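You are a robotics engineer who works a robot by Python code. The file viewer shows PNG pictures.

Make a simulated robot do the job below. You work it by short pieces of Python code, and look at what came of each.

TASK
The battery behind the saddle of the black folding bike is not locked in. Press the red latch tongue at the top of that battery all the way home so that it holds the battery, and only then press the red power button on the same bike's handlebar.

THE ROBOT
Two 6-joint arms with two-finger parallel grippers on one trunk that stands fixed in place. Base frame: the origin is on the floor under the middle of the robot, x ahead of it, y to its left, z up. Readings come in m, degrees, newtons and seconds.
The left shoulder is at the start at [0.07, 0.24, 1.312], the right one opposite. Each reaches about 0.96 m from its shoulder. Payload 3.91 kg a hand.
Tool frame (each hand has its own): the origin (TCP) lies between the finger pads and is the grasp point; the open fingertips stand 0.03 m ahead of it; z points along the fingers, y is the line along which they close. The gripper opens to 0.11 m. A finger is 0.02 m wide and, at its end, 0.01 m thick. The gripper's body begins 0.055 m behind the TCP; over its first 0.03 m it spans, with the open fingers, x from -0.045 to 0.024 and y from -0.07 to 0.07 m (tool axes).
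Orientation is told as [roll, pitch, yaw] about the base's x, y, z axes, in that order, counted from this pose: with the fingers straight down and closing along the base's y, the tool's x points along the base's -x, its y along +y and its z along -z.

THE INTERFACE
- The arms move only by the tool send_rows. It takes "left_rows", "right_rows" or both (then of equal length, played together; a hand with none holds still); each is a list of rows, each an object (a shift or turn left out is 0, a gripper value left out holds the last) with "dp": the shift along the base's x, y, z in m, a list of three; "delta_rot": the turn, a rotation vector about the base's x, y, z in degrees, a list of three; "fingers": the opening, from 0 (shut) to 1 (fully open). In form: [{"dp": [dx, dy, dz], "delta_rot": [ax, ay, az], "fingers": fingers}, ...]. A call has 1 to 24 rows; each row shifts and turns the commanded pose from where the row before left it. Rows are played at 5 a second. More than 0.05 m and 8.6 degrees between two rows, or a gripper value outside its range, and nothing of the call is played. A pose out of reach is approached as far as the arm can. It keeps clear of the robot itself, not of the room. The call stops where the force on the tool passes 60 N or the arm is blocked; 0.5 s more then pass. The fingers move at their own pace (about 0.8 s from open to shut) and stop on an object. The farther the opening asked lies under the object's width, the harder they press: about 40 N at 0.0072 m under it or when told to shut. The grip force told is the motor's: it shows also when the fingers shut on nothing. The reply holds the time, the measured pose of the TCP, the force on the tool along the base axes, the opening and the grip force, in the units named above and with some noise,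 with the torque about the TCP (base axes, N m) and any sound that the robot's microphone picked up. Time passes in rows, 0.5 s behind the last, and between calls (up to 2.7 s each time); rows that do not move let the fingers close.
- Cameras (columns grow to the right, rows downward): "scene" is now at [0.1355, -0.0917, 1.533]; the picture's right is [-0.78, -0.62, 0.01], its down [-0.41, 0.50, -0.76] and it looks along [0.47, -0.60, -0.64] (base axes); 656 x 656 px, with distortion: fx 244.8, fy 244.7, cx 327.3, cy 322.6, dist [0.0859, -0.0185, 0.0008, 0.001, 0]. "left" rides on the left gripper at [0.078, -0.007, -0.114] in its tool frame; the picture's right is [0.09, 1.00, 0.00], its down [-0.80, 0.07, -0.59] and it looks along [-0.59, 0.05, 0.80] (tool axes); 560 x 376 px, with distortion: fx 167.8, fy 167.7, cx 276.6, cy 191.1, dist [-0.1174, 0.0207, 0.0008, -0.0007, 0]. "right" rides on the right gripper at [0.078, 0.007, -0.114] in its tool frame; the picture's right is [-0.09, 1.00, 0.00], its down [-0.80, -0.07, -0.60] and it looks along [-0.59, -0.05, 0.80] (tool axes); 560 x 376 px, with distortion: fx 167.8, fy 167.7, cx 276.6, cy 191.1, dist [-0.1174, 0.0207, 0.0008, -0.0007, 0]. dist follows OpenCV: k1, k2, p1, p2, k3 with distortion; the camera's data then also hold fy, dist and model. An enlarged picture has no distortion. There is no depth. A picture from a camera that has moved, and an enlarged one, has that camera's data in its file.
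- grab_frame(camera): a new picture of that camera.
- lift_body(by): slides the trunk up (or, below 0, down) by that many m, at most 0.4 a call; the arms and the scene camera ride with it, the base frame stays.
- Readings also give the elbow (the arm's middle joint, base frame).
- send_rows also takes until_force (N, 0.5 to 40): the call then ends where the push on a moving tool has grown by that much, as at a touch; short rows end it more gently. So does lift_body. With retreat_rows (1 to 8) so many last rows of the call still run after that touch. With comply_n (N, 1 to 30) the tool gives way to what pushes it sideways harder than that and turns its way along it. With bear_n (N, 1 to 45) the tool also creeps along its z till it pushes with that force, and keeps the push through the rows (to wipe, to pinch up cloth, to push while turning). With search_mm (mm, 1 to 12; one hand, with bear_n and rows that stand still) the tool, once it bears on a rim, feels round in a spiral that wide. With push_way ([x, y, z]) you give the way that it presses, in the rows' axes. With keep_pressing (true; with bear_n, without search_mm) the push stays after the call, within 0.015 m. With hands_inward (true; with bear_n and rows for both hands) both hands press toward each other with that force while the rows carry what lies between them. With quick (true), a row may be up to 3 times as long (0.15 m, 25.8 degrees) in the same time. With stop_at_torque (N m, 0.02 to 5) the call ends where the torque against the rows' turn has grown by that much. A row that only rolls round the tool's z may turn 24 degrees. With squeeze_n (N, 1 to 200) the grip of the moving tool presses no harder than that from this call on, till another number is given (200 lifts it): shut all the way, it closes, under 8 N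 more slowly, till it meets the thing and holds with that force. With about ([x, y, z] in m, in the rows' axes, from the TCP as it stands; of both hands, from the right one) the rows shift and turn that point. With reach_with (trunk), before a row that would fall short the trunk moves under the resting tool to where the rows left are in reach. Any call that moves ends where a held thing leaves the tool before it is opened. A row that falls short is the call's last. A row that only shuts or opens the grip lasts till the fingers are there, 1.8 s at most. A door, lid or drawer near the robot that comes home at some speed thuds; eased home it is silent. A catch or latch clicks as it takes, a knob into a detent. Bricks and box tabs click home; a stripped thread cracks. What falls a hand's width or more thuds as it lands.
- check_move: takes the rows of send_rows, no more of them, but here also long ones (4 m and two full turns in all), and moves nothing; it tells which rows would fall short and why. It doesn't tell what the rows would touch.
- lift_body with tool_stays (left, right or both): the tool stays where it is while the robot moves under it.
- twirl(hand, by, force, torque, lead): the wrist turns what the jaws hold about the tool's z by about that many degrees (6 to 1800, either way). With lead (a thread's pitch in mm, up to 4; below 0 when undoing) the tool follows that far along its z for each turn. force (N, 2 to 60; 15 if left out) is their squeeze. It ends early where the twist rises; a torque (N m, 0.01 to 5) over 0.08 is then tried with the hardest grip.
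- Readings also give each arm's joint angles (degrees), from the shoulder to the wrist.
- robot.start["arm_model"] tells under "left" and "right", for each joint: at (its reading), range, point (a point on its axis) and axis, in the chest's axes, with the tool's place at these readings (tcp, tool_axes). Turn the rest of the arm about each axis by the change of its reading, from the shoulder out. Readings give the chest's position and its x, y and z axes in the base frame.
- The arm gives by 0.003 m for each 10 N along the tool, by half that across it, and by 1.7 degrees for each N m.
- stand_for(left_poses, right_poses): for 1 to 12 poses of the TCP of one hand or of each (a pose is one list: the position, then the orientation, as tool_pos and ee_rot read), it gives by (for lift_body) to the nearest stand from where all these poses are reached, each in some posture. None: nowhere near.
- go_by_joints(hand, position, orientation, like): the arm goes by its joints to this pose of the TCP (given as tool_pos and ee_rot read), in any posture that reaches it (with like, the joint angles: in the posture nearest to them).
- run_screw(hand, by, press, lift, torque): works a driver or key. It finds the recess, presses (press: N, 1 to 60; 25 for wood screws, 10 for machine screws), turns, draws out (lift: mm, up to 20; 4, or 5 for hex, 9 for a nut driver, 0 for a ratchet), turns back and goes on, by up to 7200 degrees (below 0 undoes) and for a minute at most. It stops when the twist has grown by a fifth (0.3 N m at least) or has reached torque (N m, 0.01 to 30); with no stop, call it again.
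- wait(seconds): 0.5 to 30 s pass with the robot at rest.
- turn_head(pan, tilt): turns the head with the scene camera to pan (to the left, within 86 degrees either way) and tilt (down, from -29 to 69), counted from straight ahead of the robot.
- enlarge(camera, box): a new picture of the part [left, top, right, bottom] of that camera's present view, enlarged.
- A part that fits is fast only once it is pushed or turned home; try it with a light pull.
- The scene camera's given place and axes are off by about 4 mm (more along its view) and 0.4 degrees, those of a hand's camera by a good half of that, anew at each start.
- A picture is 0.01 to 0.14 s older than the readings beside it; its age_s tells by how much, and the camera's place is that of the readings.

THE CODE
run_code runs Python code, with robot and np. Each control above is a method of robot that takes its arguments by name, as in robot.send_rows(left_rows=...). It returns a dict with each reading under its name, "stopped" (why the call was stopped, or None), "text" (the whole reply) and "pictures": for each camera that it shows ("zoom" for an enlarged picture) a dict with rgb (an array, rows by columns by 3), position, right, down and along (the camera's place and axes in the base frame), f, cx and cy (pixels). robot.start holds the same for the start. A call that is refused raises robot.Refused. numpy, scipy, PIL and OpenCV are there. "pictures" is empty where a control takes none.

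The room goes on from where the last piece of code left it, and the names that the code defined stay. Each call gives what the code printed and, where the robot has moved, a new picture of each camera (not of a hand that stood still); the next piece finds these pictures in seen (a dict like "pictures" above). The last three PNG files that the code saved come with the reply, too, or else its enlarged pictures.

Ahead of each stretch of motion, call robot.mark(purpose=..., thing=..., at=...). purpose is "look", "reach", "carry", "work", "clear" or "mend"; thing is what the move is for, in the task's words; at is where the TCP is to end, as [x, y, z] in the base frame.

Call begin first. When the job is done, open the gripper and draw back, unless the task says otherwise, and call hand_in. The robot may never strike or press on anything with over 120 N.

Request:
begin()

```text
The code runs in /workdir/runs/start0.
time: 0.0
left_tool_pos: [0.4587, 0.3677, 1.2585]
left_ee_rot: [0.6, -1.4, -0.7]
left_contact_force: [0.3, 0.4, -0.3]
left_ft_torque: [0.0, -0.05, 0.0]
left_opening: 0.1102
left_gripper_force: 0.0
left_joint angles: [-7.2, 140.5, 0.0, 122.4, 131.6, -56.5, 23.3]
left_elbow: [0.1293, 0.4997, 1.6208]
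right_tool_pos: [0.376, -0.4378, 1.2618]
right_ee_rot: [-0.5, 0.0, -0.1]
right_contact_force: [-0.1, -0.1, -0.5]
right_ft_torque: [-0.03, 0.03, -0.01]
right_opening: 0.11
right_gripper_force: 0.1
right_joint angles: [14.7, 113.4, 0.0, 130.7, 115.4, -86.5, 37.1]
right_elbow: [0.0501, -0.6179, 1.4746]
trunk travel left (down, up): [-0.807, 0.133]
chest position: [0.0275, -0.0202, 1.3133]
chest axes: [[0.9998, 0.0005, -0.0204], [-0.0002, 0.9999, 0.0156], [0.0204, -0.0156, 0.9997]]
head pan, tilt: [-51.4, 38.7]
at 0 s; pictures: scene, right, left
```

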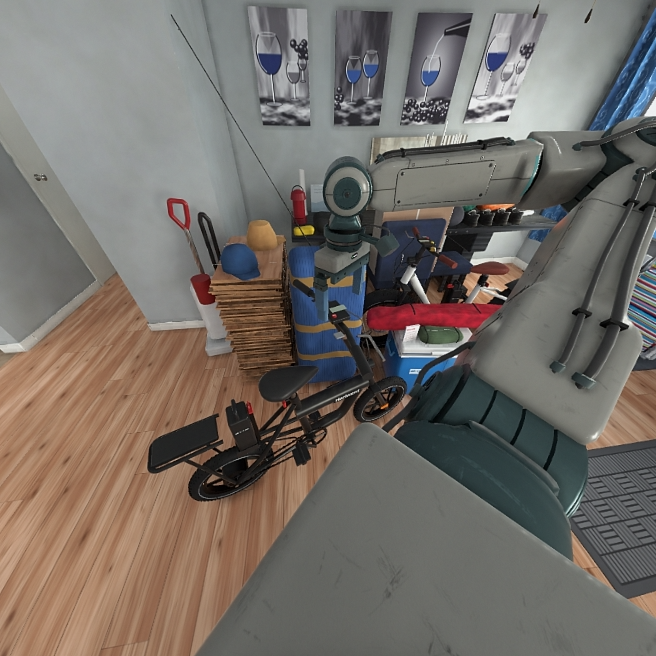

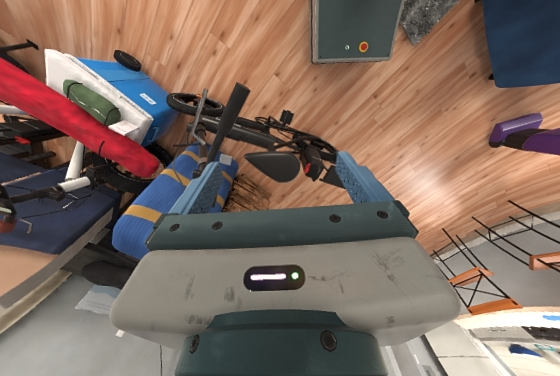

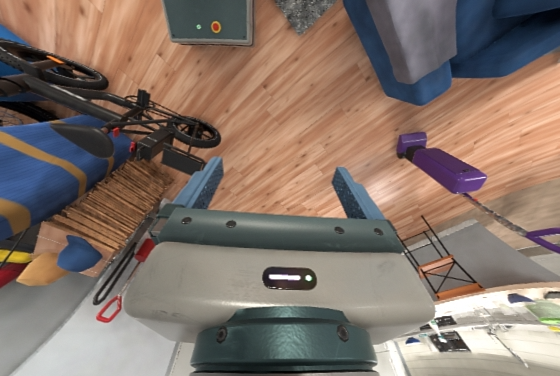

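```python
from PIL import Image
import json
print(robot.start.keys())
print(robot.start['arm_model'])
def save(p,n): Image.fromarray(p['rgb']).save(n)
def info(p): return {k:(np.round(v,4).tolist() if not isinstance(v,str) else v) for k,v in p.items() if k!='rgb'}
S0=robot.start['pictures']
for k in S0: print(k,info(S0[k]))
z1=robot.enlarge(camera='scene',box=[205,370,305,470])['pictures']['zoom']; save(z1,'z1.png'); print(info(z1), z1['rgb'].shape)
z2=robot.enlarge(camera='scene',box=[280,265,390,375])['pictures']['zoom']; save(z2,'z2.png')
z3=robot.enlarge(camera='right',box=[180,70,350,200])['pictures']['zoom']; save(z3,'z3.png')
```

```text
dict_keys(['stopped', 'text', 'time', 'left_tool_pos', 'left_ee_rot', 'left_contact_force', 'left_ft_torque', 'left_opening', 'left_gripper_force', 'left_joint angles', 'left_elbow', 'right_tool_pos', 'right_ee_rot', 'right_contact_force', 'right_ft_torque', 'right_opening', 'right_gripper_force', 'right_joint angles', 'right_elbow', 'trunk travel left (down, up)', 'chest position', 'chest axes', 'head pan, tilt', 'pictures', 'arm_model'])
{'left': {'at': [-7.21, 140.45, 0.0, 122.42, 131.64, -56.46, 23.26], 'range': [[-66.0, 170.0], [-23.0, 147.0], [0.0, 0.0], [2.0, 144.0], [-164.0, 164.0], [-115.0, 115.0], [-172.0, 172.0]], 'point': [[0.0434, 0.1862, -0.0043], [0.0434, 0.2604, -0.0055], [0.0534, 0.3402, 0.0876], [0.0966, 0.5263, 0.3027], [0.2004, 0.4969, 0.2574], [0.3952, 0.4114, 0.1363], [0.3987, 0.4102, 0.0814]], 'axis': [[-0.0003, -0.9999, 0.0156], [0.9944, -0.002, -0.1053], [0.0, 0.0, 0.0], [-0.0668, 0.7612, -0.6451], [-0.7958, 0.3494, 0.4946], [-0.4054, -0.9141, -0.0066], [-0.0647, 0.0215, 0.9977]], 'slides': [False, False, False, False, False, False, False], 'tcp': [0.4075, 0.4073, -0.0532], 'tool_axes': [[-0.9978, 0.011,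 -0.065], [0.0124, 0.9997, -0.0208], [0.0647, -0.0215, -0.9977]]}, 'right': {'at': [14.66, 113.44, 0.0, 130.72, 115.36, -86.5, 37.05], 'range': [[-66.0, 170.0], [-23.0, 147.0], [0.0, 0.0], [2.0, 144.0], [-164.0, 164.0], [-115.0, 115.0], [-172.0, 172.0]], 'point': [[0.0433, -0.1454, 0.0009], [0.0432, -0.2196, 0.002], [0.0298, -0.3317, 0.0509], [0.0179, -0.5931, 0.1702], [0.1209, -0.5381, 0.1738], [0.3168, -0.3918, 0.161], [0.3191, -0.394, 0.1061]], 'axis': [[-0.0003, -0.9999, 0.0156], [-0.9621, -0.004, -0.2728], [0.0, 0.0, 0.0], [-0.2502, 0.4116, 0.8764], [0.8001, 0.5976, -0.0522], [0.5998, -0.7981, 0.0573], [0.0414, -0.0405, -0.9983]], 'slides': [False, False, False, False, False, False, False], 'tcp': [0.3247, -0.3995, -0.0287], 'tool_axes': [[-0.9991, 0.001, -0.0414], [0.0027, 0.9992, -0.0405], [0.0414, -0.0405, -0.9983]]}}
scene {'position': [0.1355, -0.0917, 1.533], 'right': [-0.7815, -0.6239, 0.0062], 'down': [-0.4058, 0.5007, -0.7646], 'along': [0.4739, -0.6001, -0.6444], 'f': 244.8, 'cx': 327.3, 'cy': 322.6, 'fy': 244.7, 'dist': [0.0859, -0.0185, 0.0008, 0.001, 0.0], 'model': 'radial', 'age_s': 0.051}
right {'position': [0.2985, -0.4307, 1.3754], 'right': [0.0888, 0.996, -0.011], 'down': [0.8011, -0.0648, 0.5949], 'along': [0.5918, -0.0616, -0.8037], 'f': 167.8, 'cx': 276.6, 'cy': 191.1, 'fy': 167.7, 'dist': [-0.1174, 0.0207, 0.0008, -0.0007, 0.0], 'model': 'radial', 'age_s': 0.048}
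left {'position': [0.3779, 0.3613, 1.3696], 'right': [-0.0752, 0.9972, 0.0062], 'down': [0.7868, 0.0556, 0.6148], 'along': [0.6127, 0.0512, -0.7887], 'f': 167.8, 'cx': 276.6, 'cy': 191.1, 'fy': 167.7, 'dist': [-0.1174, 0.0207, 0.0008, -0.0007, 0.0], 'model': 'radial', 'age_s': 0.046}
{'position': [0.1355, -0.0917, 1.533], 'right': [-0.7815, -0.6239, 0.0062], 'down': [-0.4058, 0.5007, -0.7646], 'along': [0.4739, -0.6001, -0.6444], 'f': 1639.2, 'cx': 801.7, 'cy': -307.0, 'age_s': 0.051} (656, 656, 3)
at 0 s; pictures: z1.png, z2.png, z3.png
```

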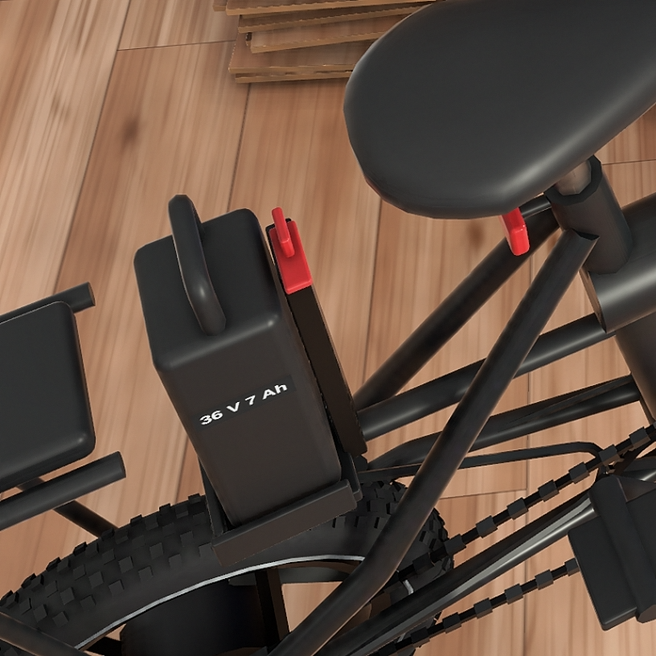

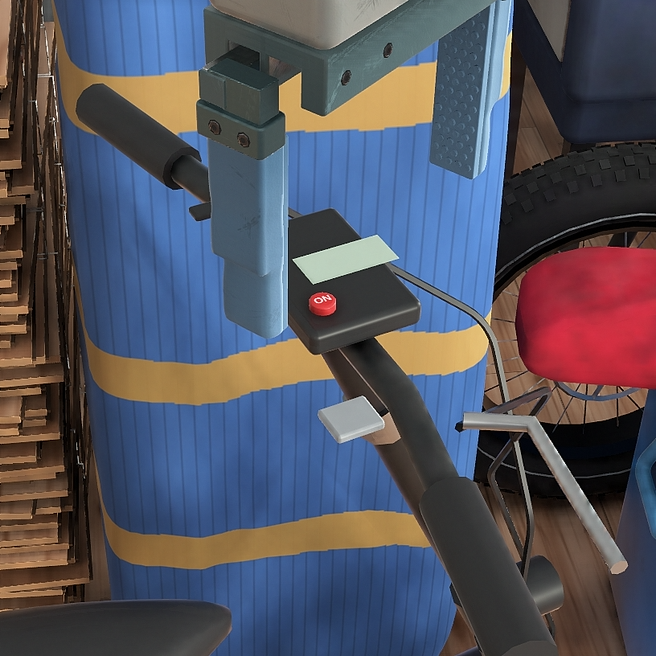

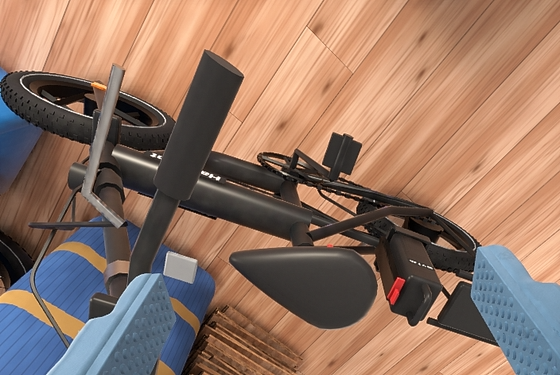

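```python
a=robot.enlarge(camera='scene',box=[222,392,262,432])['pictures']['zoom']; save(a,'z1.png'); print(info(a))
b=robot.enlarge(camera='right',box=[292,152,337,182])['pictures']['zoom']; save(b,'z2.png');print(info(b))
c=robot.enlarge(camera='left',box=[108,125,168,165])['pictures']['zoom']; save(c,'z3.png');print(info(c))
```

```text
{'position': [0.1355, -0.0917, 1.533], 'right': [-0.7815, -0.6239, 0.0062], 'down': [-0.4058, 0.5007, -0.7646], 'along': [0.4739, -0.6001, -0.6444], 'f': 4088.6, 'cx': 1724.7, 'cy': -1134.2, 'age_s': 0.051}
{'position': [0.2985, -0.4307, 1.3754], 'right': [0.0888, 0.996, -0.011], 'down': [0.8011, -0.0648, 0.5949], 'along': [0.5918, -0.0616, -0.8037], 'f': 1989.9, 'cx': -178.3, 'cy': 479.1, 'age_s': 0.048}
{'position': [0.3779, 0.3613, 1.3696], 'right': [-0.0752, 0.9972, 0.0062], 'down': [0.7868, 0.0556, 0.6148], 'along': [0.6127, 0.0512, -0.7887], 'f': 1186.3, 'cx': 1369.5, 'cy': 554.9, 'age_s': 0.046}
at 0 s; pictures: z1.png, z2.png, z3.png
```

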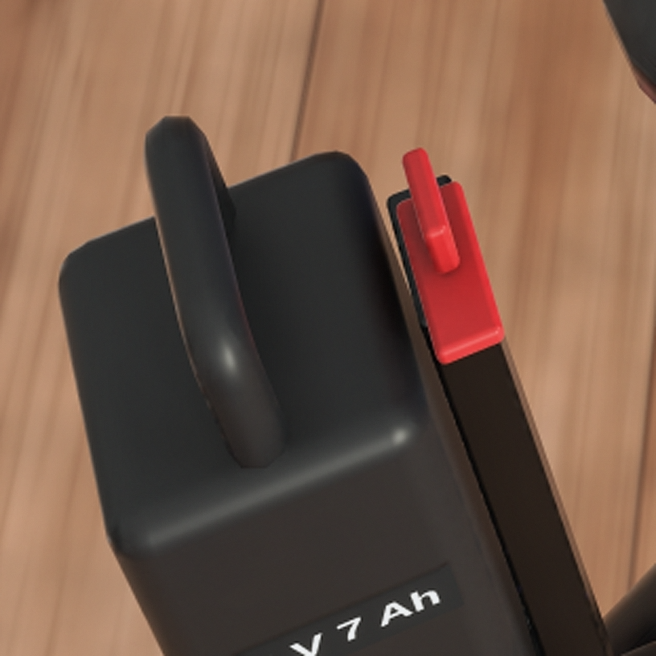

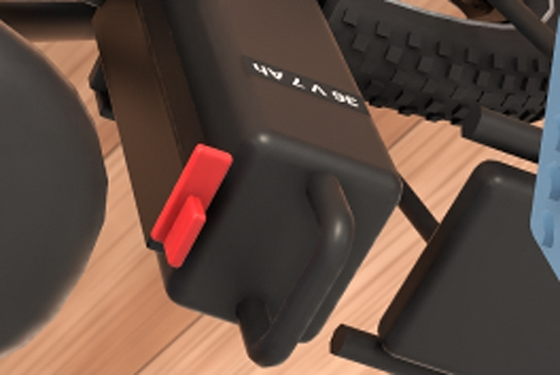

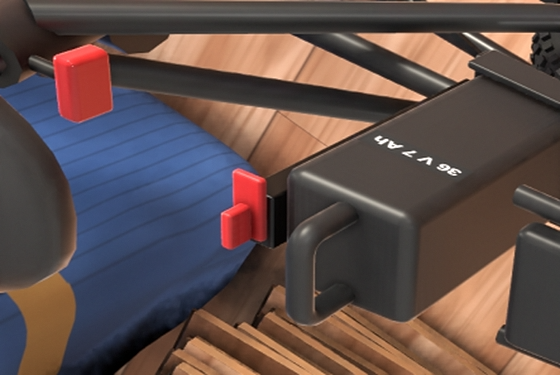

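```python
import cv2
def ray(p,uv):
    u,v=uv
    if 'dist' in p and p.get('dist') is not None:
        K=np.array([[p['f'],0,p['cx']],[0,p.get('fy',p['f']),p['cy']],[0,0,1.]])
        x,y=cv2.undistortPointsIter(np.array([[[u,v]]],float),K,np.array(p['dist'],float),None,None,(3,100,1e-9))[0,0]
    else:
        x,y=(u-p['cx'])/p['f'],(v-p['cy'])/p['f']
    d=np.array(p['right'])*x+np.array(p['down'])*y+np.array(p['along'])
    return np.array(p['position']),d/np.linalg.norm(d)
def tri(*obs):
    A=np.zeros((3,3));B=np.zeros(3);R=[ray(p,uv) for p,uv in obs]
    for o,d in R:
        M=np.eye(3)-np.outer(d,d);A+=M;B+=M@o
    X=np.linalg.solve(A,B)
    return np.round(X,4),[round(float(np.linalg.norm(np.cross(X-o,d))),4) for o,d in R]
def proj(p,X):
    X=np.array(X)-np.array(p['position'])
    c=np.array([X@np.array(p['right']),X@np.array(p['down']),X@np.array(p['along'])])
    if 'dist' in p and p.get('dist') is not None:
        K=np.array([[p['f'],0,p['cx']],[0,p.get('fy',p['f']),p['cy']],[0,0,1.]])
        return cv2.projectPoints(c[None],np.zeros(3),np.zeros(3),K,np.array(p['dist'],float))[0][0,0]
    return np.array([p['cx']+p['f']*c[0]/c[2],p['cy']+p['f']*c[1]/c[2]])
def atz(p,uv,z):
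    o,d=ray(p,uv);return np.round(o+d*(z-o[2])/d[2],4)
P={
'plate near batt':[(443,360),(232,155),(264,180)],
'plate near saddle':[(502,337),(200,146),(235,170)],
'fin top near':[(436,232),(199,212),(227,213)],
'fin top far':[(415,153),(176,265),(228,248)],
'batt top near saddle':[(402,435),(264,139),(295,173)],
'batt top near rear':[(135,545),(396,182),(410,224)],
'text h':[(430,605),(259,68),(380,140)],
}
for k,v in P.items(): print(k,tri((a,v[0]),(b,v[1]),(c,v[2])))
print('plate far batt',tri((a,(398,204)),(c,(265,240))))
print('plate far saddle',tri((a,(460,183)),(b,(152,238))))
d=robot.enlarge(camera='scene',box=[315,290,355,330])['pictures']['zoom']; save(d,'z1.png')
e=robot.enlarge(camera='left',box=[0,60,150,160])['pictures']['zoom']; save(e,'z2.png')
f=robot.enlarge(camera='scene',box=[130,250,420,540])['pictures']['zoom']; save(f,'z3.png')
```

```text
plate near batt (array([ 0.6958, -0.3056,  0.6313]), [0.0045, 0.0028, 0.0057])
plate near saddle (array([ 0.6896, -0.3187,  0.6325]), [0.0048, 0.0024, 0.0061])
fin top near (array([ 0.7111, -0.3211,  0.6507]), [0.0036, 0.0029, 0.0053])
fin top far (array([ 0.7336, -0.3308,  0.6519]), [0.0053, 0.0026, 0.0059])
batt top near saddle (array([ 0.6932, -0.2905,  0.6233]), [0.0045, 0.002, 0.0057])
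batt top near rear (array([ 0.7215, -0.2341,  0.6206]), [0.0053, 0.0038, 0.0079])
text h (array([ 0.6937, -0.2817,  0.5554]), [0.0054, 0.0023, 0.0068])
plate far batt (array([ 0.7425, -0.3299,  0.6245]), [0.0038, 0.0038])
plate far saddle (array([ 0.7232, -0.3376,  0.6398]), [0.0021, 0.0021])
at 0 s; pictures: z1.png, z2.png, z3.png
```

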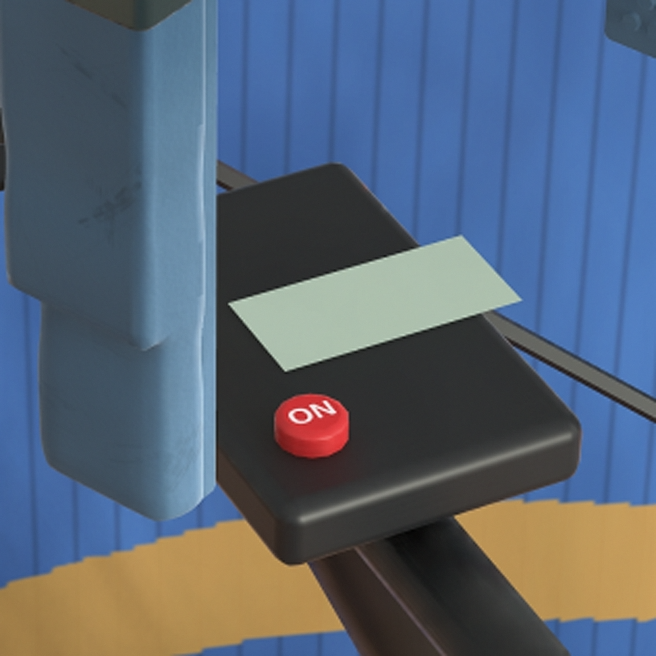

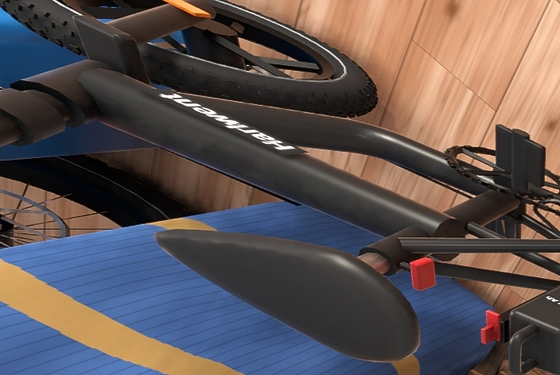

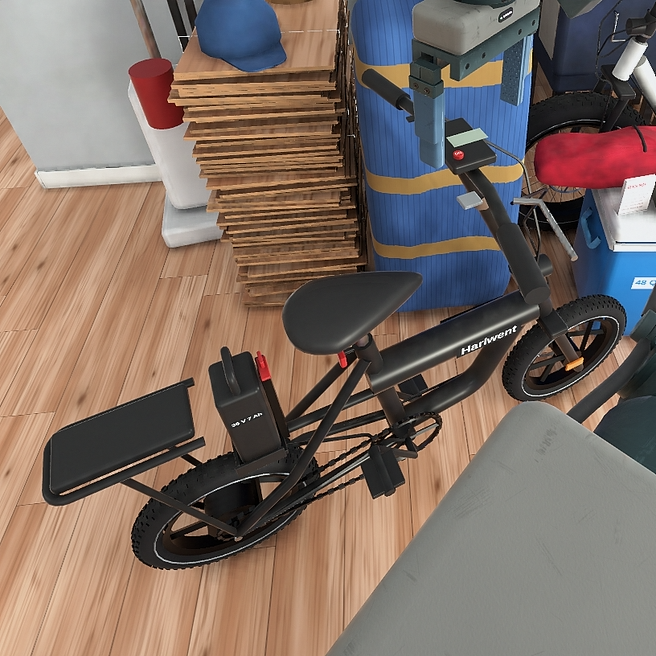

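```python
g=robot.enlarge(camera='scene',box=[235,345,335,445])['pictures']['zoom']; save(g,'z1.png')
h=robot.enlarge(camera='right',box=[235,130,340,200])['pictures']['zoom']; save(h,'z2.png')
i_=robot.enlarge(camera='left',box=[45,100,165,180])['pictures']['zoom']; save(i_,'z3.png')
for yaw in [-26.6,63.4,-116.6]:
  print(yaw,robot.stand_for(right_poses=[[0.70,-0.32,0.66,0,0,yaw],[0.70,-0.32,0.80,0,0,yaw]])['text'])
```

```text
-26.6 by: -0.1
63.4 by: -0.1
-116.6 by: -0.1
at 0 s; pictures: scene, z1.png, z2.png, z3.png
```

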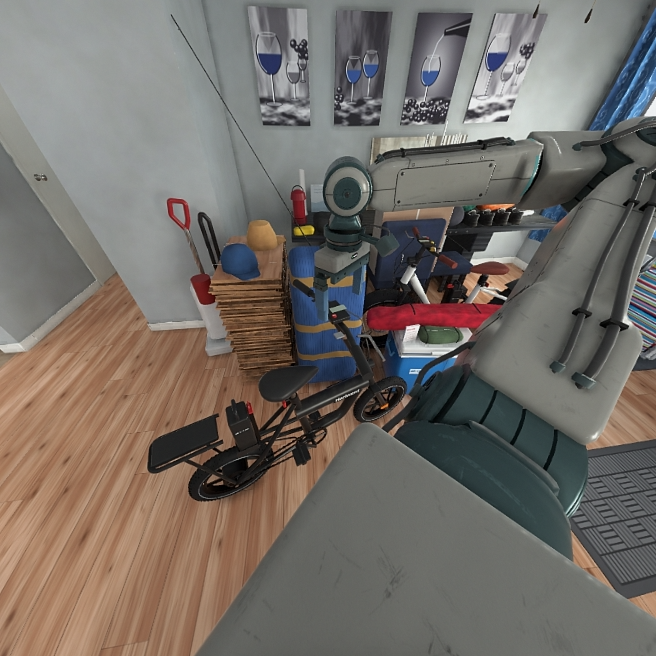

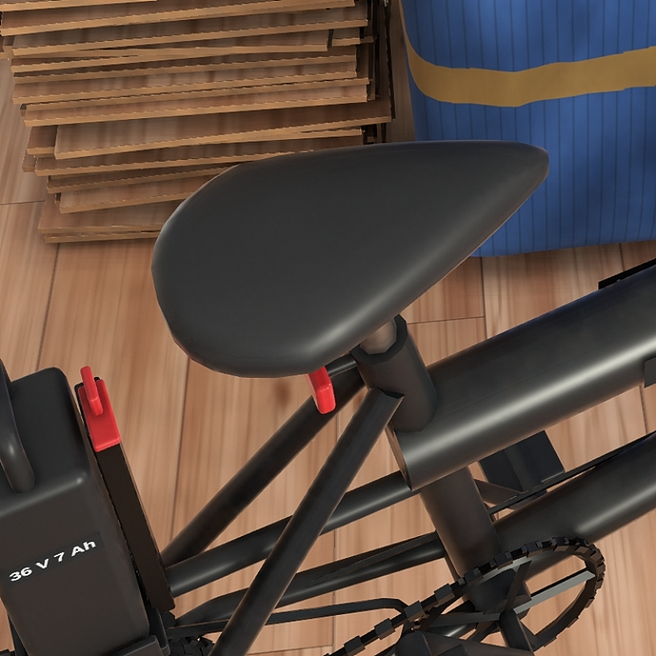

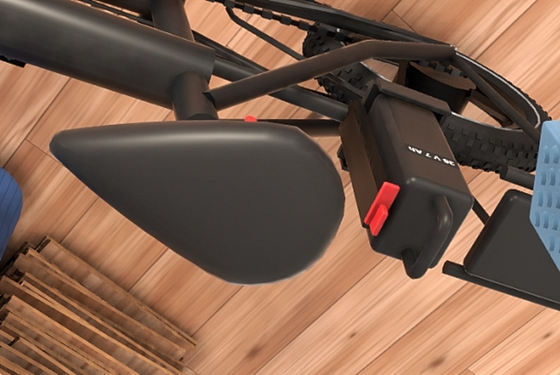

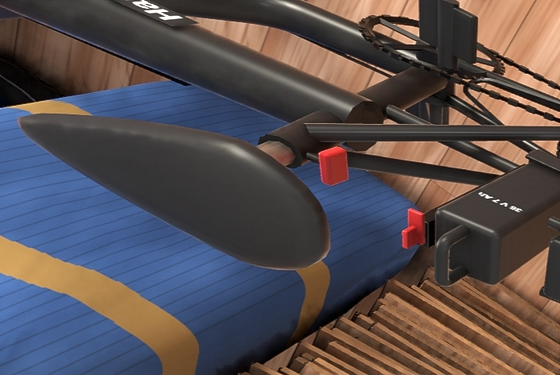

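```python
print('nose',tri((g,(547,158)),(h,(51,140)),(i_,(19,121))))
print('clamp red',tri((g,(325,398)),(i_,(333,152))))
piv=np.array([0.7223,-0.326,0.632])
U=np.array([0.44,0.898,0]);U/=np.linalg.norm(U);V=np.array([U[1],-U[0],0])
def loc(X): X=np.array(X)-piv; return np.round([X@U,X@V,X[2]+piv[2]],4)
for z in [0.76,0.78,0.80]:
    print(z)
    print(' scene',[loc(atz(g,uv,z))[:2].tolist() for uv in [(547,158),(300,374),(230,372),(175,340),(153,270),(185,200),(250,162)]])
    print(' right',[loc(atz(h,uv,z))[:2].tolist() for uv in [(51,140),(285,124),(325,150),(343,200),(320,255),(280,281),(235,283)]])
    print(' left',[loc(atz(i_,uv,z))[:2].tolist() for uv in [(19,121),(328,240),(300,270)]])
print('handle top',tri((a,(230,358)),(b,(338,228)),(c,(305,232))), tri((a,(172,135)),(b,(268,352)),(c,(303,312))))
print('grey',tri((z2,(351,416)),(z3,(180,268))))
print('grip inner',tri((z2,(455,505)),(z3,(174,190))))
print('brake end',tri((z2,(618,566)),(z3,(118,67))))
```

```text
nose (array([ 0.5922, -0.6069,  0.7006]), [0.0046, 0.0027, 0.0073])
clamp red (array([ 0.6521, -0.4454,  0.5596]), [0.0044, 0.0044])
0.76
 scene [[-0.2913, -0.0438], [-0.1121, -0.1227], [-0.0786, -0.1056], [-0.0567, -0.0737], [-0.0566, -0.0234], [-0.0852, 0.0176], [-0.1276, 0.029]]
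 right [[-0.3074, -0.026], [-0.1465, -0.1026], [-0.1096, -0.0943], [-0.078, -0.0606], [-0.0735, -0.0074], [-0.094, 0.0284], [-0.1288, 0.0442]]
 left [[-0.2428, -0.0395], [-0.0, -0.0446], [-0.0291, 0.0126]]
0.78
 scene [[-0.2849, -0.059], [-0.1105, -0.1358], [-0.0778, -0.1192], [-0.0565, -0.088], [-0.0563, -0.0391], [-0.0841, 0.0008], [-0.1256, 0.012]]
 right [[-0.3065, -0.036], [-0.1508, -0.1101], [-0.1152, -0.1021], [-0.0846, -0.0695], [-0.0801, -0.0181], [-0.1001, 0.0165], [-0.1337, 0.0319]]
 left [[-0.2195, -0.0583], [0.0152, -0.0632], [-0.0129, -0.0079]]
0.8
 scene [[-0.2787, -0.0742], [-0.1088, -0.1489], [-0.077, -0.1328], [-0.0562, -0.1025], [-0.056, -0.0548], [-0.0832, -0.016], [-0.1235, -0.0051]]
 right [[-0.3057, -0.0461], [-0.1552, -0.1176], [-0.1207, -0.1099], [-0.0912, -0.0784], [-0.0869, -0.0287], [-0.1061, 0.0048], [-0.1387, 0.0195]]
 left [[-0.1963, -0.077], [0.0305, -0.0819], [0.0034, -0.0284]]
handle top (array([ 0.7143, -0.2674,  0.664 ]), [0.0046, 0.0024, 0.005]) (array([ 0.7709, -0.2932,  0.6659]), [0.0036, 0.0023, 0.0036])
grey (array([ 0.4787, -0.5876,  0.9737]), [0.0008, 0.0008])
grip inner (array([ 0.4045, -0.5781,  0.9594]), [0.0033, 0.0033])
brake end (array([ 0.3099, -0.5928,  0.9634]), [0.0009, 0.0009])
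at 0 s; pictures: none, as the robot has not moved
```

```python
from scipy.spatial.transform import Rotation as Rot
from scipy.optimize import least_squares
AM=robot.start['arm_model']['right']
R0=np.diag([-1.,1,-1])
def rpy2R(r): return Rot.from_euler('xyz',r,degrees=True).as_matrix()@R0
def R2rpy(R): return Rot.from_matrix(R@R0).as_euler('xyz',degrees=True)
CP=np.array(robot.start['chest position']);CA=np.array(robot.start['chest axes'])
def fk(q,cp=CP,ca=CA):
    R=np.eye(3);t=np.zeros(3);pts=[]
    for k in range(7):
        p=np.array(AM['point'][k]);ax=np.array(AM['axis'][k])
        pts.append(R@p+t)
        if np.linalg.norm(ax)>0:
            Rk=Rot.from_rotvec(ax/np.linalg.norm(ax)*np.radians(q[k]-AM['at'][k])).as_matrix()
            t=R@(p-Rk@p)+t;R=R@Rk
    tcp=R@np.array(AM['tcp'])+t
    return cp+ca.T@tcp, ca.T@R@np.array(AM['tool_axes']).T, [cp+ca.T@p for p in pts]
q0=np.array(AM['at']);t_,R_,pts=fk(q0);print(t_,R2rpy(R_),pts[3])
def ik(pos,R,q,dz=0,cp=None):
    cp=CP+[0,0,dz] if cp is None else cp
    idx=[0,1,3,4,5,6]
    def full(x): qq=np.zeros(7);qq[idx]=x;return qq
    def res(x):
        t,Rr,_=fk(full(x),cp);return np.r_[t-pos,0.2*Rot.from_matrix(Rr@R.T).as_rotvec()]
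    lo=np.array(AM['range'])[idx,0];hi=np.array(AM['range'])[idx,1]
    s=least_squares(res,np.clip(q[idx],lo+.1,hi-.1),bounds=(lo,hi))
    return full(s.x),np.linalg.norm(s.fun),fk(full(s.x),cp)[2]
print('grip end',atz(z3,(223,66),0.96),'btn',[atz(d,(312,418),z) for z in (0.98,1.0,1.02)])
def lean(yaw,deg): return Rot.from_rotvec(np.cross([0,0,1],U)*np.radians(deg)).as_matrix()@rpy2R([0,0,yaw])
p0=np.array(robot.start['right_tool_pos']);Rs=rpy2R(robot.start['right_ee_rot'])
for yaw,ln in [(-116,10),(-26,18)]:
  for dz in [-0.1,-0.15,-0.2]:
    q=q0.copy();Rt=lean(yaw,ln);tg=piv-0.018*U-0.028*V+[0,0,0.026];pre=tg+[0,0,0.12]+0.02*U
    rv=Rot.from_matrix(Rt@Rs.T).as_rotvec()
    for s in np.linspace(0,1,10):
        q,e_,pts=ik((p0+[0,0,dz])*(1-s)+pre*s,Rot.from_rotvec(rv*s).as_matrix()@Rs,q,dz)
    print(yaw,dz,'pre',np.round(q),round(e_,4),np.round(pts[3],3))
    q,e_,pts=ik(tg,Rt,q,dz);print('    tg',np.round(q),round(e_,4),np.round(pts[3],3),np.round(pts[5],3))
```

```text
[ 0.35162948 -0.41904998  1.27175253] [-1.42787941 -1.2050326  -0.06572675] [ 0.04898712 -0.61588686  1.47383142]
grip end [ 0.3161 -0.5105  0.96  ] btn [array([ 0.548 , -0.6532,  0.98  ]), array([ 0.5331, -0.6329,  1.    ]), array([ 0.5182, -0.6125,  1.02  ])]
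-116 -0.1 pre [-63. 147.   0.  98. 164.  -4.  99.] 0.1965 [ 0.387 -0.463  1.348]
    tg [-66. 147.   0.  98. 164.  -2.  99.] 0.2364 [ 0.393 -0.463  1.333] [ 0.516 -0.446  0.994]
-116 -0.15 pre [-59. 147.   0.  98. 164.  -8. 100.] 0.1836 [ 0.375 -0.463  1.322]
    tg [-66. 147.   0.  97. 164.  -3.  99.] 0.2073 [ 0.393 -0.463  1.283] [ 0.521 -0.45   0.946]
-116 -0.2 pre [-54. 147.   0.  99. 164. -12. 101.] 0.1738 [ 0.361 -0.463  1.296]
    tg [-66. 147.   0.  96. 164.  -4.  99.] 0.1866 [ 0.393 -0.463  1.233] [ 0.528 -0.454  0.899]
-26 -0.1 pre [-64. 147.   0.  96. 164.  -5.   8.] 0.2088 [ 0.388 -0.463  1.345]
    tg [-66. 147.   0.  97. 164.  -4.   8.] 0.2464 [ 0.393 -0.463  1.333] [ 0.519 -0.449  0.995]
-26 -0.15 pre [-59. 147.   0.  97. 164.  -9.   9.] 0.1974 [ 0.377 -0.463  1.319]
    tg [-66. 147.   0.  96. 164.  -5.   8.] 0.2185 [ 0.393 -0.463  1.283] [ 0.525 -0.453  0.947]
-26 -0.2 pre [-55. 147.   0.  98. 164. -14.  10.] 0.189 [ 0.363 -0.463  1.294]
    tg [-66. 147.   0.  95. 164.  -6.   8.] 0.1989 [ 0.393 -0.463  1.233] [ 0.532 -0.457  0.9  ]
at 0 s; pictures: none, as the robot has not moved
```

```python
_fk=fk
def fk(q,cp=CP,ca=CA):
    t,R,pts=_fk(q,cp,ca); T=CA.T
    return T@t,T@R,[T@p for p in pts]
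t_,R_,pts=fk(q0);print(t_,R2rpy(R_),np.round(pts,3))
rng=np.random.default_rng(0)
def allik(pos,R,dz,n=25):
    rg=np.array(AM['range']);sol=[]
    for _ in range(n):
        q,e_,pts=ik(pos,R,rng.uniform(rg[:,0],rg[:,1]),dz)
        if e_<1e-3 and not any(np.abs(q-s[0]).max()<3 for s in sol): sol.append((q,pts))
    return sol
for yaw,ln in [(-116,10),(-26,18)]:
  for dz in [-0.1,-0.2,-0.35]:
    Rt=lean(yaw,ln);tg=piv-0.018*U-0.028*V+[0,0,0.026]
    for q,pts in allik(tg,Rt,dz,14): print(yaw,dz,np.round(q),np.round(pts[3],3),np.round(pts[5],3))
for dz in [0,-0.1,-0.2]:
    for q,pts in allik(np.array([0.535,-0.635,1.03]),lean(-60,0),dz,14): print('btn',dz,np.round(q),np.round(pts[3],3),np.round(pts[5],3))
```

```text
[ 0.37758672 -0.4386716   1.25766058] [-0.53519407 -0.03512909 -0.05533506] [[ 0.098 -0.186  1.307]
 [ 0.098 -0.26   1.305]
 [ 0.086 -0.374  1.351]
 [ 0.079 -0.639  1.463]
 [ 0.182 -0.584  1.464]
 [ 0.377 -0.437  1.448]
 [ 0.377 -0.437  1.393]]
-116 -0.1 [ 36.   4.   0.  53.  -7. -92. 114.] [ 0.345 -0.284  0.881] [ 0.704 -0.3    0.845]
-116 -0.2 [  37.    5.    0.   67.   -6. -107.  111.] [ 0.349 -0.286  0.785] [ 0.704 -0.3    0.845]
-26 -0.1 [ 38.   2.   0.  48. -16. -93.  25.] [ 0.358 -0.269  0.89 ] [ 0.715 -0.277  0.839]
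-26 -0.2 [  38.    2.    0.   63.  -16. -108.   21.] [ 0.358 -0.269  0.792] [ 0.715 -0.277  0.839]
-26 -0.2 [  38.    2.    0.   63.  164.  108. -159.] [ 0.358 -0.269  0.792] [ 0.715 -0.277  0.839]
btn 0 [  22.   58.    0.   88.   57. -110.   58.] [ 0.194 -0.606  1.107] [ 0.535 -0.635  1.22 ]
btn 0 [  22.   58.    0.   88. -123.  110. -122.] [ 0.194 -0.606  1.107] [ 0.535 -0.635  1.22 ]
btn 0 [ -41.  122.    0.   88.  -58.   49. -121.] [ 0.256 -0.611  1.447] [ 0.535 -0.635  1.22 ]
btn -0.1 [ -27.  121.    0.   89.  -60.   63. -121.] [ 0.21  -0.614  1.375] [ 0.535 -0.635  1.22 ]
btn -0.1 [-27. 121.   0.  89. 120. -63.  59.] [ 0.21  -0.614  1.375] [ 0.535 -0.635  1.22 ]
btn -0.2 [-18. 124.   0.  86. 125. -73.  57.] [ 0.189 -0.598  1.313] [ 0.535 -0.635  1.22 ]
btn -0.2 [ -18.  124.    0.   86.  -55.   73. -123.] [ 0.189 -0.598  1.313] [ 0.535 -0.635  1.22 ]
at 0 s; pictures: none, as the robot has not moved
```

```python
gripend=np.array([0.316,-0.51,0.96]);bar=[gripend+s*(np.array([0.57,-0.685,0.97])-gripend) for s in np.linspace(0,2,41)]+[np.array([0.31,-0.593,0.963]),np.array([0.36,-0.62,0.963]),np.array([0.535,-0.635,1.0])]
bar=np.array(bar)
def segd(A,B,Pn):
    t=np.clip((Pn-A)@(B-A)/((B-A)@(B-A)),0,1);return np.linalg.norm(A+t[:,None]*(B-A)-Pn,axis=1).min()
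def clear(q,dz=0):
    t,R,p=fk(q,CP+[0,0,dz]);return np.round([segd(p[1],p[3],bar),segd(p[3],p[5],bar),segd(p[5],t+0.03*R[:,2],bar)],3),np.round(t,3),np.round(p[3],3)
for yaw,ln,zz in [(-116,8,0.88),(-116,8,0.82),(-26,15,0.86)]:
    Rt=lean(yaw,ln);pre=piv-0.0*U-0.028*V;pre[2]=zz
    q,e_,pts=ik(pre,Rt,np.array([37,5,0,67,-6,-100,60.]),0);print(yaw,zz,np.round(q),e_)
    for s in np.linspace(0,1,11): print('  ',round(s,1),*clear(q0+(q-q0)*s))
```

```text
-116 0.88 [  38.    3.    0.   69.   -6. -109.  112.] 2.0324094590763035e-11
   0.0 [0.471 0.492 0.283] [ 0.378 -0.439  1.258] [ 0.079 -0.639  1.463]
   0.1 [0.447 0.455 0.274] [ 0.431 -0.479  1.25 ] [ 0.093 -0.662  1.39 ]
   0.2 [0.403 0.397 0.24 ] [ 0.479 -0.518  1.233] [ 0.114 -0.67   1.315]
   0.3 [0.334 0.329 0.195] [ 0.522 -0.552  1.205] [ 0.14  -0.663  1.242]
   0.4 [0.257 0.255 0.153] [ 0.561 -0.576  1.164] [ 0.172 -0.642  1.174]
   0.5 [0.184 0.183 0.122] [ 0.596 -0.584  1.112] [ 0.207 -0.607  1.114]
   0.6 [0.126 0.125 0.121] [ 0.627 -0.572  1.054] [ 0.243 -0.558  1.064]
   0.7 [0.076 0.076 0.151] [ 0.654 -0.537  0.996] [ 0.278 -0.499  1.025]
   0.8 [0.088 0.088 0.206] [ 0.675 -0.48   0.944] [ 0.31  -0.432  0.999]
   0.9 [0.156 0.156 0.283] [ 0.69  -0.404  0.904] [ 0.338 -0.358  0.987]
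   1.0 [0.235 0.235 0.373] [ 0.697 -0.314  0.88 ] [ 0.357 -0.28   0.988]
-116 0.82 [  36.    3.    0.   62.   -6. -101.  113.] 7.913455117259761e-12
   0.0 [0.471 0.492 0.283] [ 0.378 -0.439  1.258] [ 0.079 -0.639  1.463]
   0.1 [0.447 0.455 0.275] [ 0.436 -0.481  1.251] [ 0.093 -0.662  1.39 ]
   0.2 [0.403 0.397 0.237] [ 0.487 -0.523  1.234] [ 0.114 -0.67   1.315]
   0.3 [0.334 0.328 0.19 ] [ 0.532 -0.562  1.203] [ 0.14  -0.663  1.242]
   0.4 [0.257 0.254 0.146] [ 0.572 -0.59   1.157] [ 0.171 -0.642  1.173]
   0.5 [0.183 0.181 0.115] [ 0.607 -0.6    1.098] [ 0.204 -0.606  1.112]
   0.6 [0.126 0.123 0.116] [ 0.637 -0.589  1.031] [ 0.239 -0.558  1.061]
   0.7 [0.076 0.073 0.142] [ 0.662 -0.553  0.963] [ 0.273 -0.499  1.022]
   0.8 [0.087 0.086 0.198] [ 0.681 -0.492  0.9  ] [ 0.305 -0.431  0.995]
   0.9 [0.156 0.156 0.281] [ 0.694 -0.411  0.851] [ 0.331 -0.357  0.982]
   1.0 [0.235 0.235 0.381] [ 0.697 -0.314  0.82 ] [ 0.349 -0.279  0.982]
-26 0.86 [  38.    1.    0.   64.  -14. -108.   22.] 3.1150981541126163e-07
   0.0 [0.471 0.492 0.283] [ 0.378 -0.439  1.258] [ 0.079 -0.639  1.463]
   0.1 [0.447 0.454 0.275] [ 0.435 -0.483  1.251] [ 0.093 -0.662  1.388]
   0.2 [0.401 0.395 0.236] [ 0.486 -0.527  1.234] [ 0.114 -0.67   1.312]
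   0.3 [0.33  0.325 0.189] [ 0.53  -0.566  1.204] [ 0.142 -0.663  1.238]
   0.4 [0.251 0.249 0.146] [ 0.569 -0.594  1.16 ] [ 0.175 -0.64   1.17 ]
   0.5 [0.177 0.176 0.114] [ 0.603 -0.603  1.103] [ 0.211 -0.602  1.109]
   0.6 [0.122 0.121 0.114] [ 0.633 -0.59   1.04 ] [ 0.248 -0.552  1.059]
   0.7 [0.072 0.072 0.145] [ 0.659 -0.553  0.977] [ 0.284 -0.491  1.021]
   0.8 [0.097 0.097 0.206] [ 0.679 -0.491  0.922] [ 0.317 -0.42   0.997]
   0.9 [0.17 0.17 0.29] [ 0.692 -0.41   0.881] [ 0.343 -0.344  0.988]
   1.0 [0.252 0.252 0.384] [ 0.697 -0.314  0.86 ] [ 0.362 -0.265  0.992]
at 0 s; pictures: none, as the robot has not moved
```

```python
out=[]
for q1 in [-10,0,10,20,30,50,60,70]:
  for q2 in [-10,0,10]:
    for q4 in [80,95,110,125,135]:
      pitch=max(0,q1+q4-110)
      if pitch>45: continue
      q=np.array([q1,q2,0,q4,0,-(q1+q4-pitch),100.])
      C=np.array([clear(q0+(q-q0)*s)[0] for s in np.linspace(0,1,21)]).min(0)
      t=fk(q)[0];L=np.linalg.norm(t-p0)+np.linalg.norm(t-[0.7,-0.31,0.8])
      out.append((C.min(),q1,q2,q4,pitch,C,np.round(t,2),round(L,2)))
for o in sorted(out,key=lambda o:-o[0])[:30]: print(*o[1:])
k1=robot.enlarge(camera='scene',box=[320,310,420,410])['pictures']['zoom']; save(k1,'z1.png')
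k2=robot.enlarge(camera='scene',box=[300,90,656,446])['pictures']['zoom']; save(k2,'z2.png')
```

```text
70 10 80 40 [0.166 0.166 0.275] [ 0.8  -0.37  1.33] 0.97
70 0 80 40 [0.151 0.151 0.269] [ 0.81 -0.26  1.33] 1.01
-10 10 135 15 [0.215 0.148 0.161] [ 0.39 -0.31  0.9 ] 0.7
-10 0 135 15 [0.209 0.145 0.172] [ 0.39 -0.25  0.9 ] 0.73
-10 -10 135 15 [0.204 0.143 0.182] [ 0.39 -0.19  0.9 ] 0.78
0 10 135 25 [0.185 0.138 0.184] [ 0.46 -0.31  0.96] 0.63
70 -10 80 40 [0.138 0.138 0.266] [ 0.8  -0.15  1.33] 1.08
0 0 135 25 [0.179 0.136 0.193] [ 0.46 -0.25  0.96] 0.66
0 -10 135 25 [0.175 0.135 0.2  ] [ 0.46 -0.2   0.96] 0.71
60 10 80 30 [0.135 0.135 0.241] [ 0.79 -0.37  1.21] 0.85
60 10 95 45 [0.135 0.135 0.262] [ 0.76 -0.36  1.29] 0.89
-10 -10 125 5 [0.204 0.127 0.171] [ 0.39 -0.18  0.84] 0.83
-10 0 125 5 [0.209 0.126 0.158] [ 0.39 -0.25  0.84] 0.78
-10 10 125 5 [0.215 0.126 0.142] [ 0.39 -0.32  0.84] 0.75
60 0 80 30 [0.123 0.123 0.238] [ 0.8  -0.26  1.2 ] 0.88
60 0 95 45 [0.123 0.123 0.26 ] [ 0.77 -0.26  1.29] 0.93
10 10 135 35 [0.143 0.122 0.208] [ 0.51 -0.32  1.03] 0.59
0 -10 125 15 [0.175 0.121 0.19 ] [ 0.46 -0.18  0.9 ] 0.74
0 0 125 15 [0.179 0.121 0.18 ] [ 0.46 -0.25  0.89] 0.68
0 10 125 15 [0.185 0.12  0.166] [ 0.46 -0.32  0.9 ] 0.65
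10 -10 135 35 [0.14  0.12  0.217] [ 0.51 -0.2   1.03] 0.68
10 0 135 35 [0.141 0.12  0.213] [ 0.51 -0.26  1.02] 0.63
60 -10 80 30 [0.112 0.112 0.239] [ 0.79 -0.14  1.21] 0.96
60 -10 95 45 [0.112 0.112 0.26 ] [ 0.76 -0.16  1.29] 1.0
10 -10 125 25 [0.14  0.111 0.209] [ 0.53 -0.18  0.97] 0.69
10 10 125 25 [0.143 0.111 0.194] [ 0.53 -0.32  0.97] 0.59
10 0 125 25 [0.141 0.11  0.202] [ 0.53 -0.25  0.96] 0.62
50 10 80 20 [0.102 0.102 0.195] [ 0.77 -0.37  1.09] 0.73
50 10 95 35 [0.102 0.102 0.229] [ 0.75 -0.36  1.18] 0.77
20 -10 135 45 [0.106 0.101 0.234] [ 0.56 -0.2   1.11] 0.69
at 0 s; pictures: z1.png, z2.png
```

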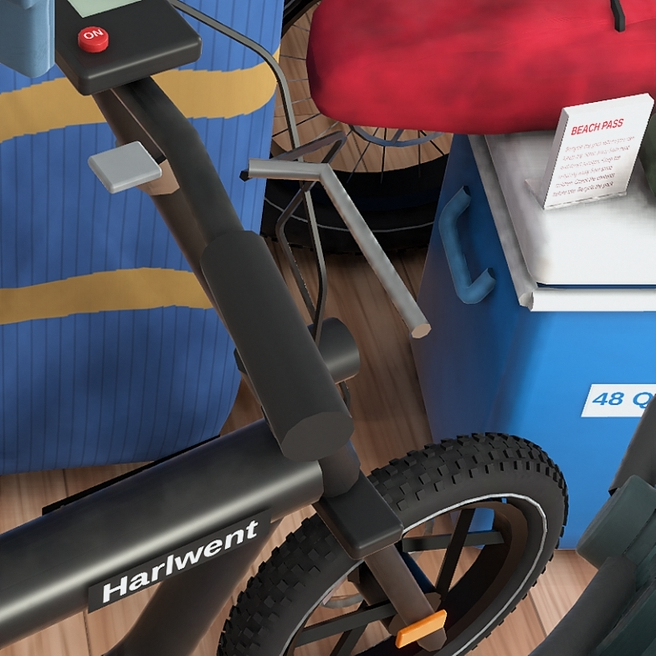

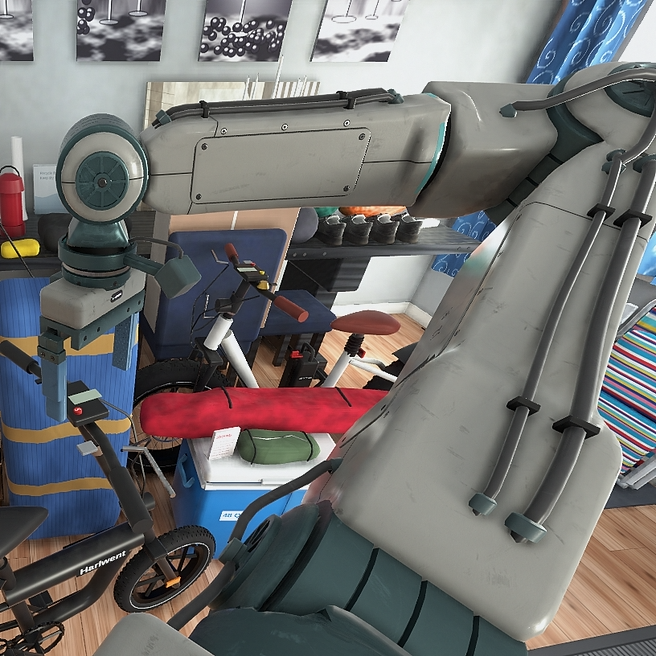

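```python
print(tri((k1,(317,431)),(z3,(224,65))))
def tilt(R,dirv,deg): return Rot.from_rotvec(np.cross([0,0,1],dirv)*np.radians(deg)).as_matrix()@R
for wp,pit,yaw in [([0.46,-0.30,0.96],27,-90),([0.45,-0.29,0.95],25,-90),([0.43,-0.29,0.94],23,-90)]:
    Rw=tilt(rpy2R([0,0,yaw]),[-1,0,0],pit)
    qw,e_,_=ik(np.array(wp),Rw,np.array([0,10,0,135,0,-110,90.]));print(np.round(qw),e_,np.round(R2rpy(Rw),1))
    print(np.array([clear(q0+(qw-q0)*s)[0] for s in np.linspace(0,1,21)]).min(0))
    cam=[]
    for s in np.linspace(0,1,21):
        t,R,_=fk(q0+(qw-q0)*s);cam.append(np.linalg.norm(bar-(t+R@[0.085,0.007,-0.12]),axis=1).min())
    print('cam',min(cam))
for s in np.linspace(0,1,11): print('  ',round(s,1),*clear(q0+(qw-q0)*s))
```

```text
(array([ 0.3152, -0.5077,  0.9696]), [0.0002, 0.0002])
[  -2.   15.    0.  136.   12. -105.  100.] 1.5063769812944398e-10 [ 27.   0. -90.]
[0.194 0.143 0.189]
cam 0.2514193346023846
[  -3.   11.    0.  136.    9. -106.   98.] 5.717049948038392e-12 [ 25.   0. -90.]
[0.196 0.143 0.186]
cam 0.24685279948084907
[  -6.   12.    0.  137.   10. -106.   98.] 1.3007498800897137e-10 [ 23.   0. -90.]
[0.204 0.149 0.181]
cam 0.2431299830448097
   0.0 [0.471 0.492 0.283] [ 0.378 -0.439  1.258] [ 0.079 -0.639  1.463]
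   0.1 [0.448 0.442 0.246] [ 0.396 -0.444  1.215] [ 0.099 -0.661  1.395]
   0.2 [0.409 0.385 0.214] [ 0.413 -0.443  1.173] [ 0.114 -0.67   1.324]
   0.3 [0.351 0.325 0.191] [ 0.429 -0.434  1.131] [ 0.124 -0.666  1.252]
   0.4 [0.289 0.267 0.181] [ 0.441 -0.421  1.093] [ 0.129 -0.65   1.18 ]
   0.5 [0.237 0.216 0.183] [ 0.45  -0.403  1.058] [ 0.128 -0.621  1.113]
   0.6 [0.207 0.175 0.194] [ 0.455 -0.382  1.026] [ 0.123 -0.581  1.051]
   0.7 [0.208 0.15  0.205] [ 0.456 -0.36   0.999] [ 0.113 -0.531  0.998]
   0.8 [0.22  0.155 0.215] [ 0.452 -0.337  0.975] [ 0.099 -0.473  0.955]
   0.9 [0.256 0.185 0.226] [ 0.443 -0.314  0.956] [ 0.084 -0.408  0.923]
   1.0 [0.305 0.226 0.24 ] [ 0.43 -0.29  0.94] [ 0.068 -0.338  0.904]
at 0 s; pictures: none, as the robot has not moved
```

```python
robot.mark(purpose='reach',thing='red latch tongue of the battery',at=[0.46,-0.30,0.96])
r=robot.go_by_joints(hand='right',position=[0.46,-0.30,0.96],orientation=[27,0,-90],like=[-2,15,0,136,12,-105,100])
print(r['text'])
```

```text
Traceback (most recent call last):
  File "code11", line 3, in <module>
    r=robot.go_by_joints(hand='right',position=[0.46,-0.30,0.96],orientation=[27,0,-90],like=[-2,15,0,136,12,-105,100])
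Refused: it found no way there; nothing moved
at 0 s; pictures: scene
```

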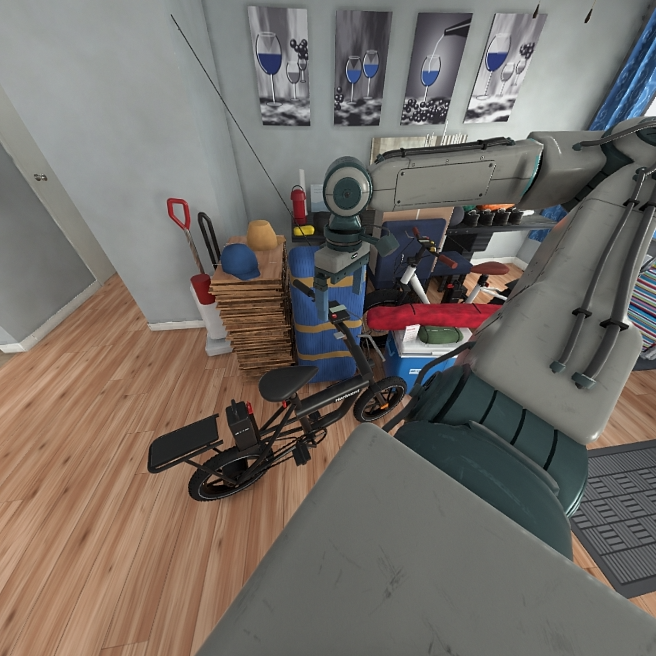

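```python
def rowto(p,R,pf,Rf): return {'dp':(np.array(p)-pf).tolist(),'delta_rot':np.degrees(Rot.from_matrix(R@Rf.T).as_rotvec()).tolist()}
for wp,o in [([0.46,-0.30,0.96],[27,0,-90]),([0.48,-0.31,0.94],[25,0,-90]),([0.697,-0.314,0.86],R2rpy(lean(-116,8)).tolist())]:
    print(robot.stand_for(right_poses=[wp+o])['text'])
    print(robot.check_move(right_rows=[rowto(wp,rpy2R(o),p0,Rs)])['text'])
```

```text
by: 0.0
right hand would fall short: row 1 (row 1: joint 6 at its end (1 is at the shoulder); short by 0.094 m and 26.0 degrees; another posture of the arm reaches the last pose; with reach_with the robot looks for a place from which the rows are in reach)
by: 0.0
right hand would fall short: row 1 (row 1: joint 6 at its end (1 is at the shoulder); short by 0.099 m and 25.0 degrees; another posture of the arm reaches the last pose; with reach_with the robot looks for a place from which the rows are in reach)
by: -0.1
right hand would fall short: row 1 (row 1: joint 2 at its end (1 is at the shoulder); short by 0.351 m and 77.0 degrees; another posture of the arm reaches the last pose; with reach_with the robot looks for a place from which the rows are in reach)
at 0 s; pictures: scene
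```

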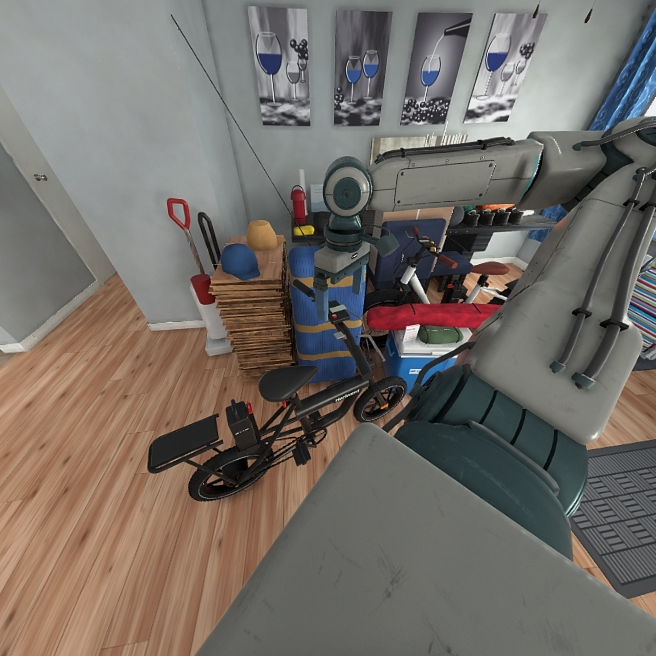

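```python
for wp,pit,yaw in [([0.43,-0.29,0.94],23,-90),([0.44,-0.30,0.93],28,-60),([0.41,-0.30,0.91],22,-60),([0.39,-0.28,0.89],20,-45)]:
    Rw=tilt(rpy2R([0,0,yaw]),[-1,0,0],pit)
    qw,e_,_=ik(np.array(wp),Rw,np.array([0,10,0,135,0,-110,90.]))
    C=np.array([clear(q0+(qw-q0)*s)[0] for s in np.linspace(0,1,21)]).min(0)
    print(wp,np.round(qw),e_,C)
    if e_>1e-3 or C[1]<0.135 or C[2]<0.165: continue
    try:
        robot.mark(purpose='reach',thing='red latch tongue of the battery',at=wp)
        r=robot.go_by_joints(hand='right',position=wp,orientation=R2rpy(Rw).tolist(),like=qw.tolist())
        print(r['text']);break
    except robot.Refused as ex: print(ex)
```

```text
[0.43, -0.29, 0.94] [  -6.   12.    0.  137.   10. -106.   98.] 1.3007498800897137e-10 [0.204 0.149 0.181]
time: 4.4
left_tool_pos: [0.4586, 0.3696, 1.2578]
left_ee_rot: [0.1, -1.6, -1.0]
left_contact_force: [0.3, -0.3, 0.2]
left_ft_torque: [-0.01, 0.02, -0.03]
left_opening: 0.1102
left_gripper_force: 0.1
left_joint angles: [-6.8, 140.1, 0.0, 122.8, 131.6, -56.3, 23.3]
left_elbow: [0.1261, 0.5008, 1.6205]
right_tool_pos: [0.4317, -0.2926, 0.9403]
right_ee_rot: [23.1, 0.1, -90.0]
right_contact_force: [0.4, 0.4, -0.2]
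right_ft_torque: [0.03, 0.0, -0.02]
right_opening: 0.11
right_gripper_force: 0.1
right_joint angles: [-6.3, 13.4, 0.0, 136.6, 11.3, -105.1, 99.6]
right_elbow: [0.0488, -0.3368, 0.9127]
trunk travel left (down, up): [-0.807, 0.133]
chest position: [0.0287, -0.0167, 1.3135]
chest axes: [[0.9998, 0.0003, -0.0213], [0.0, 0.9999, 0.0134], [0.0213, -0.0134, 0.9997]]
head pan, tilt: [-51.4, 38.7]
at 4 s; pictures: scene, right
```

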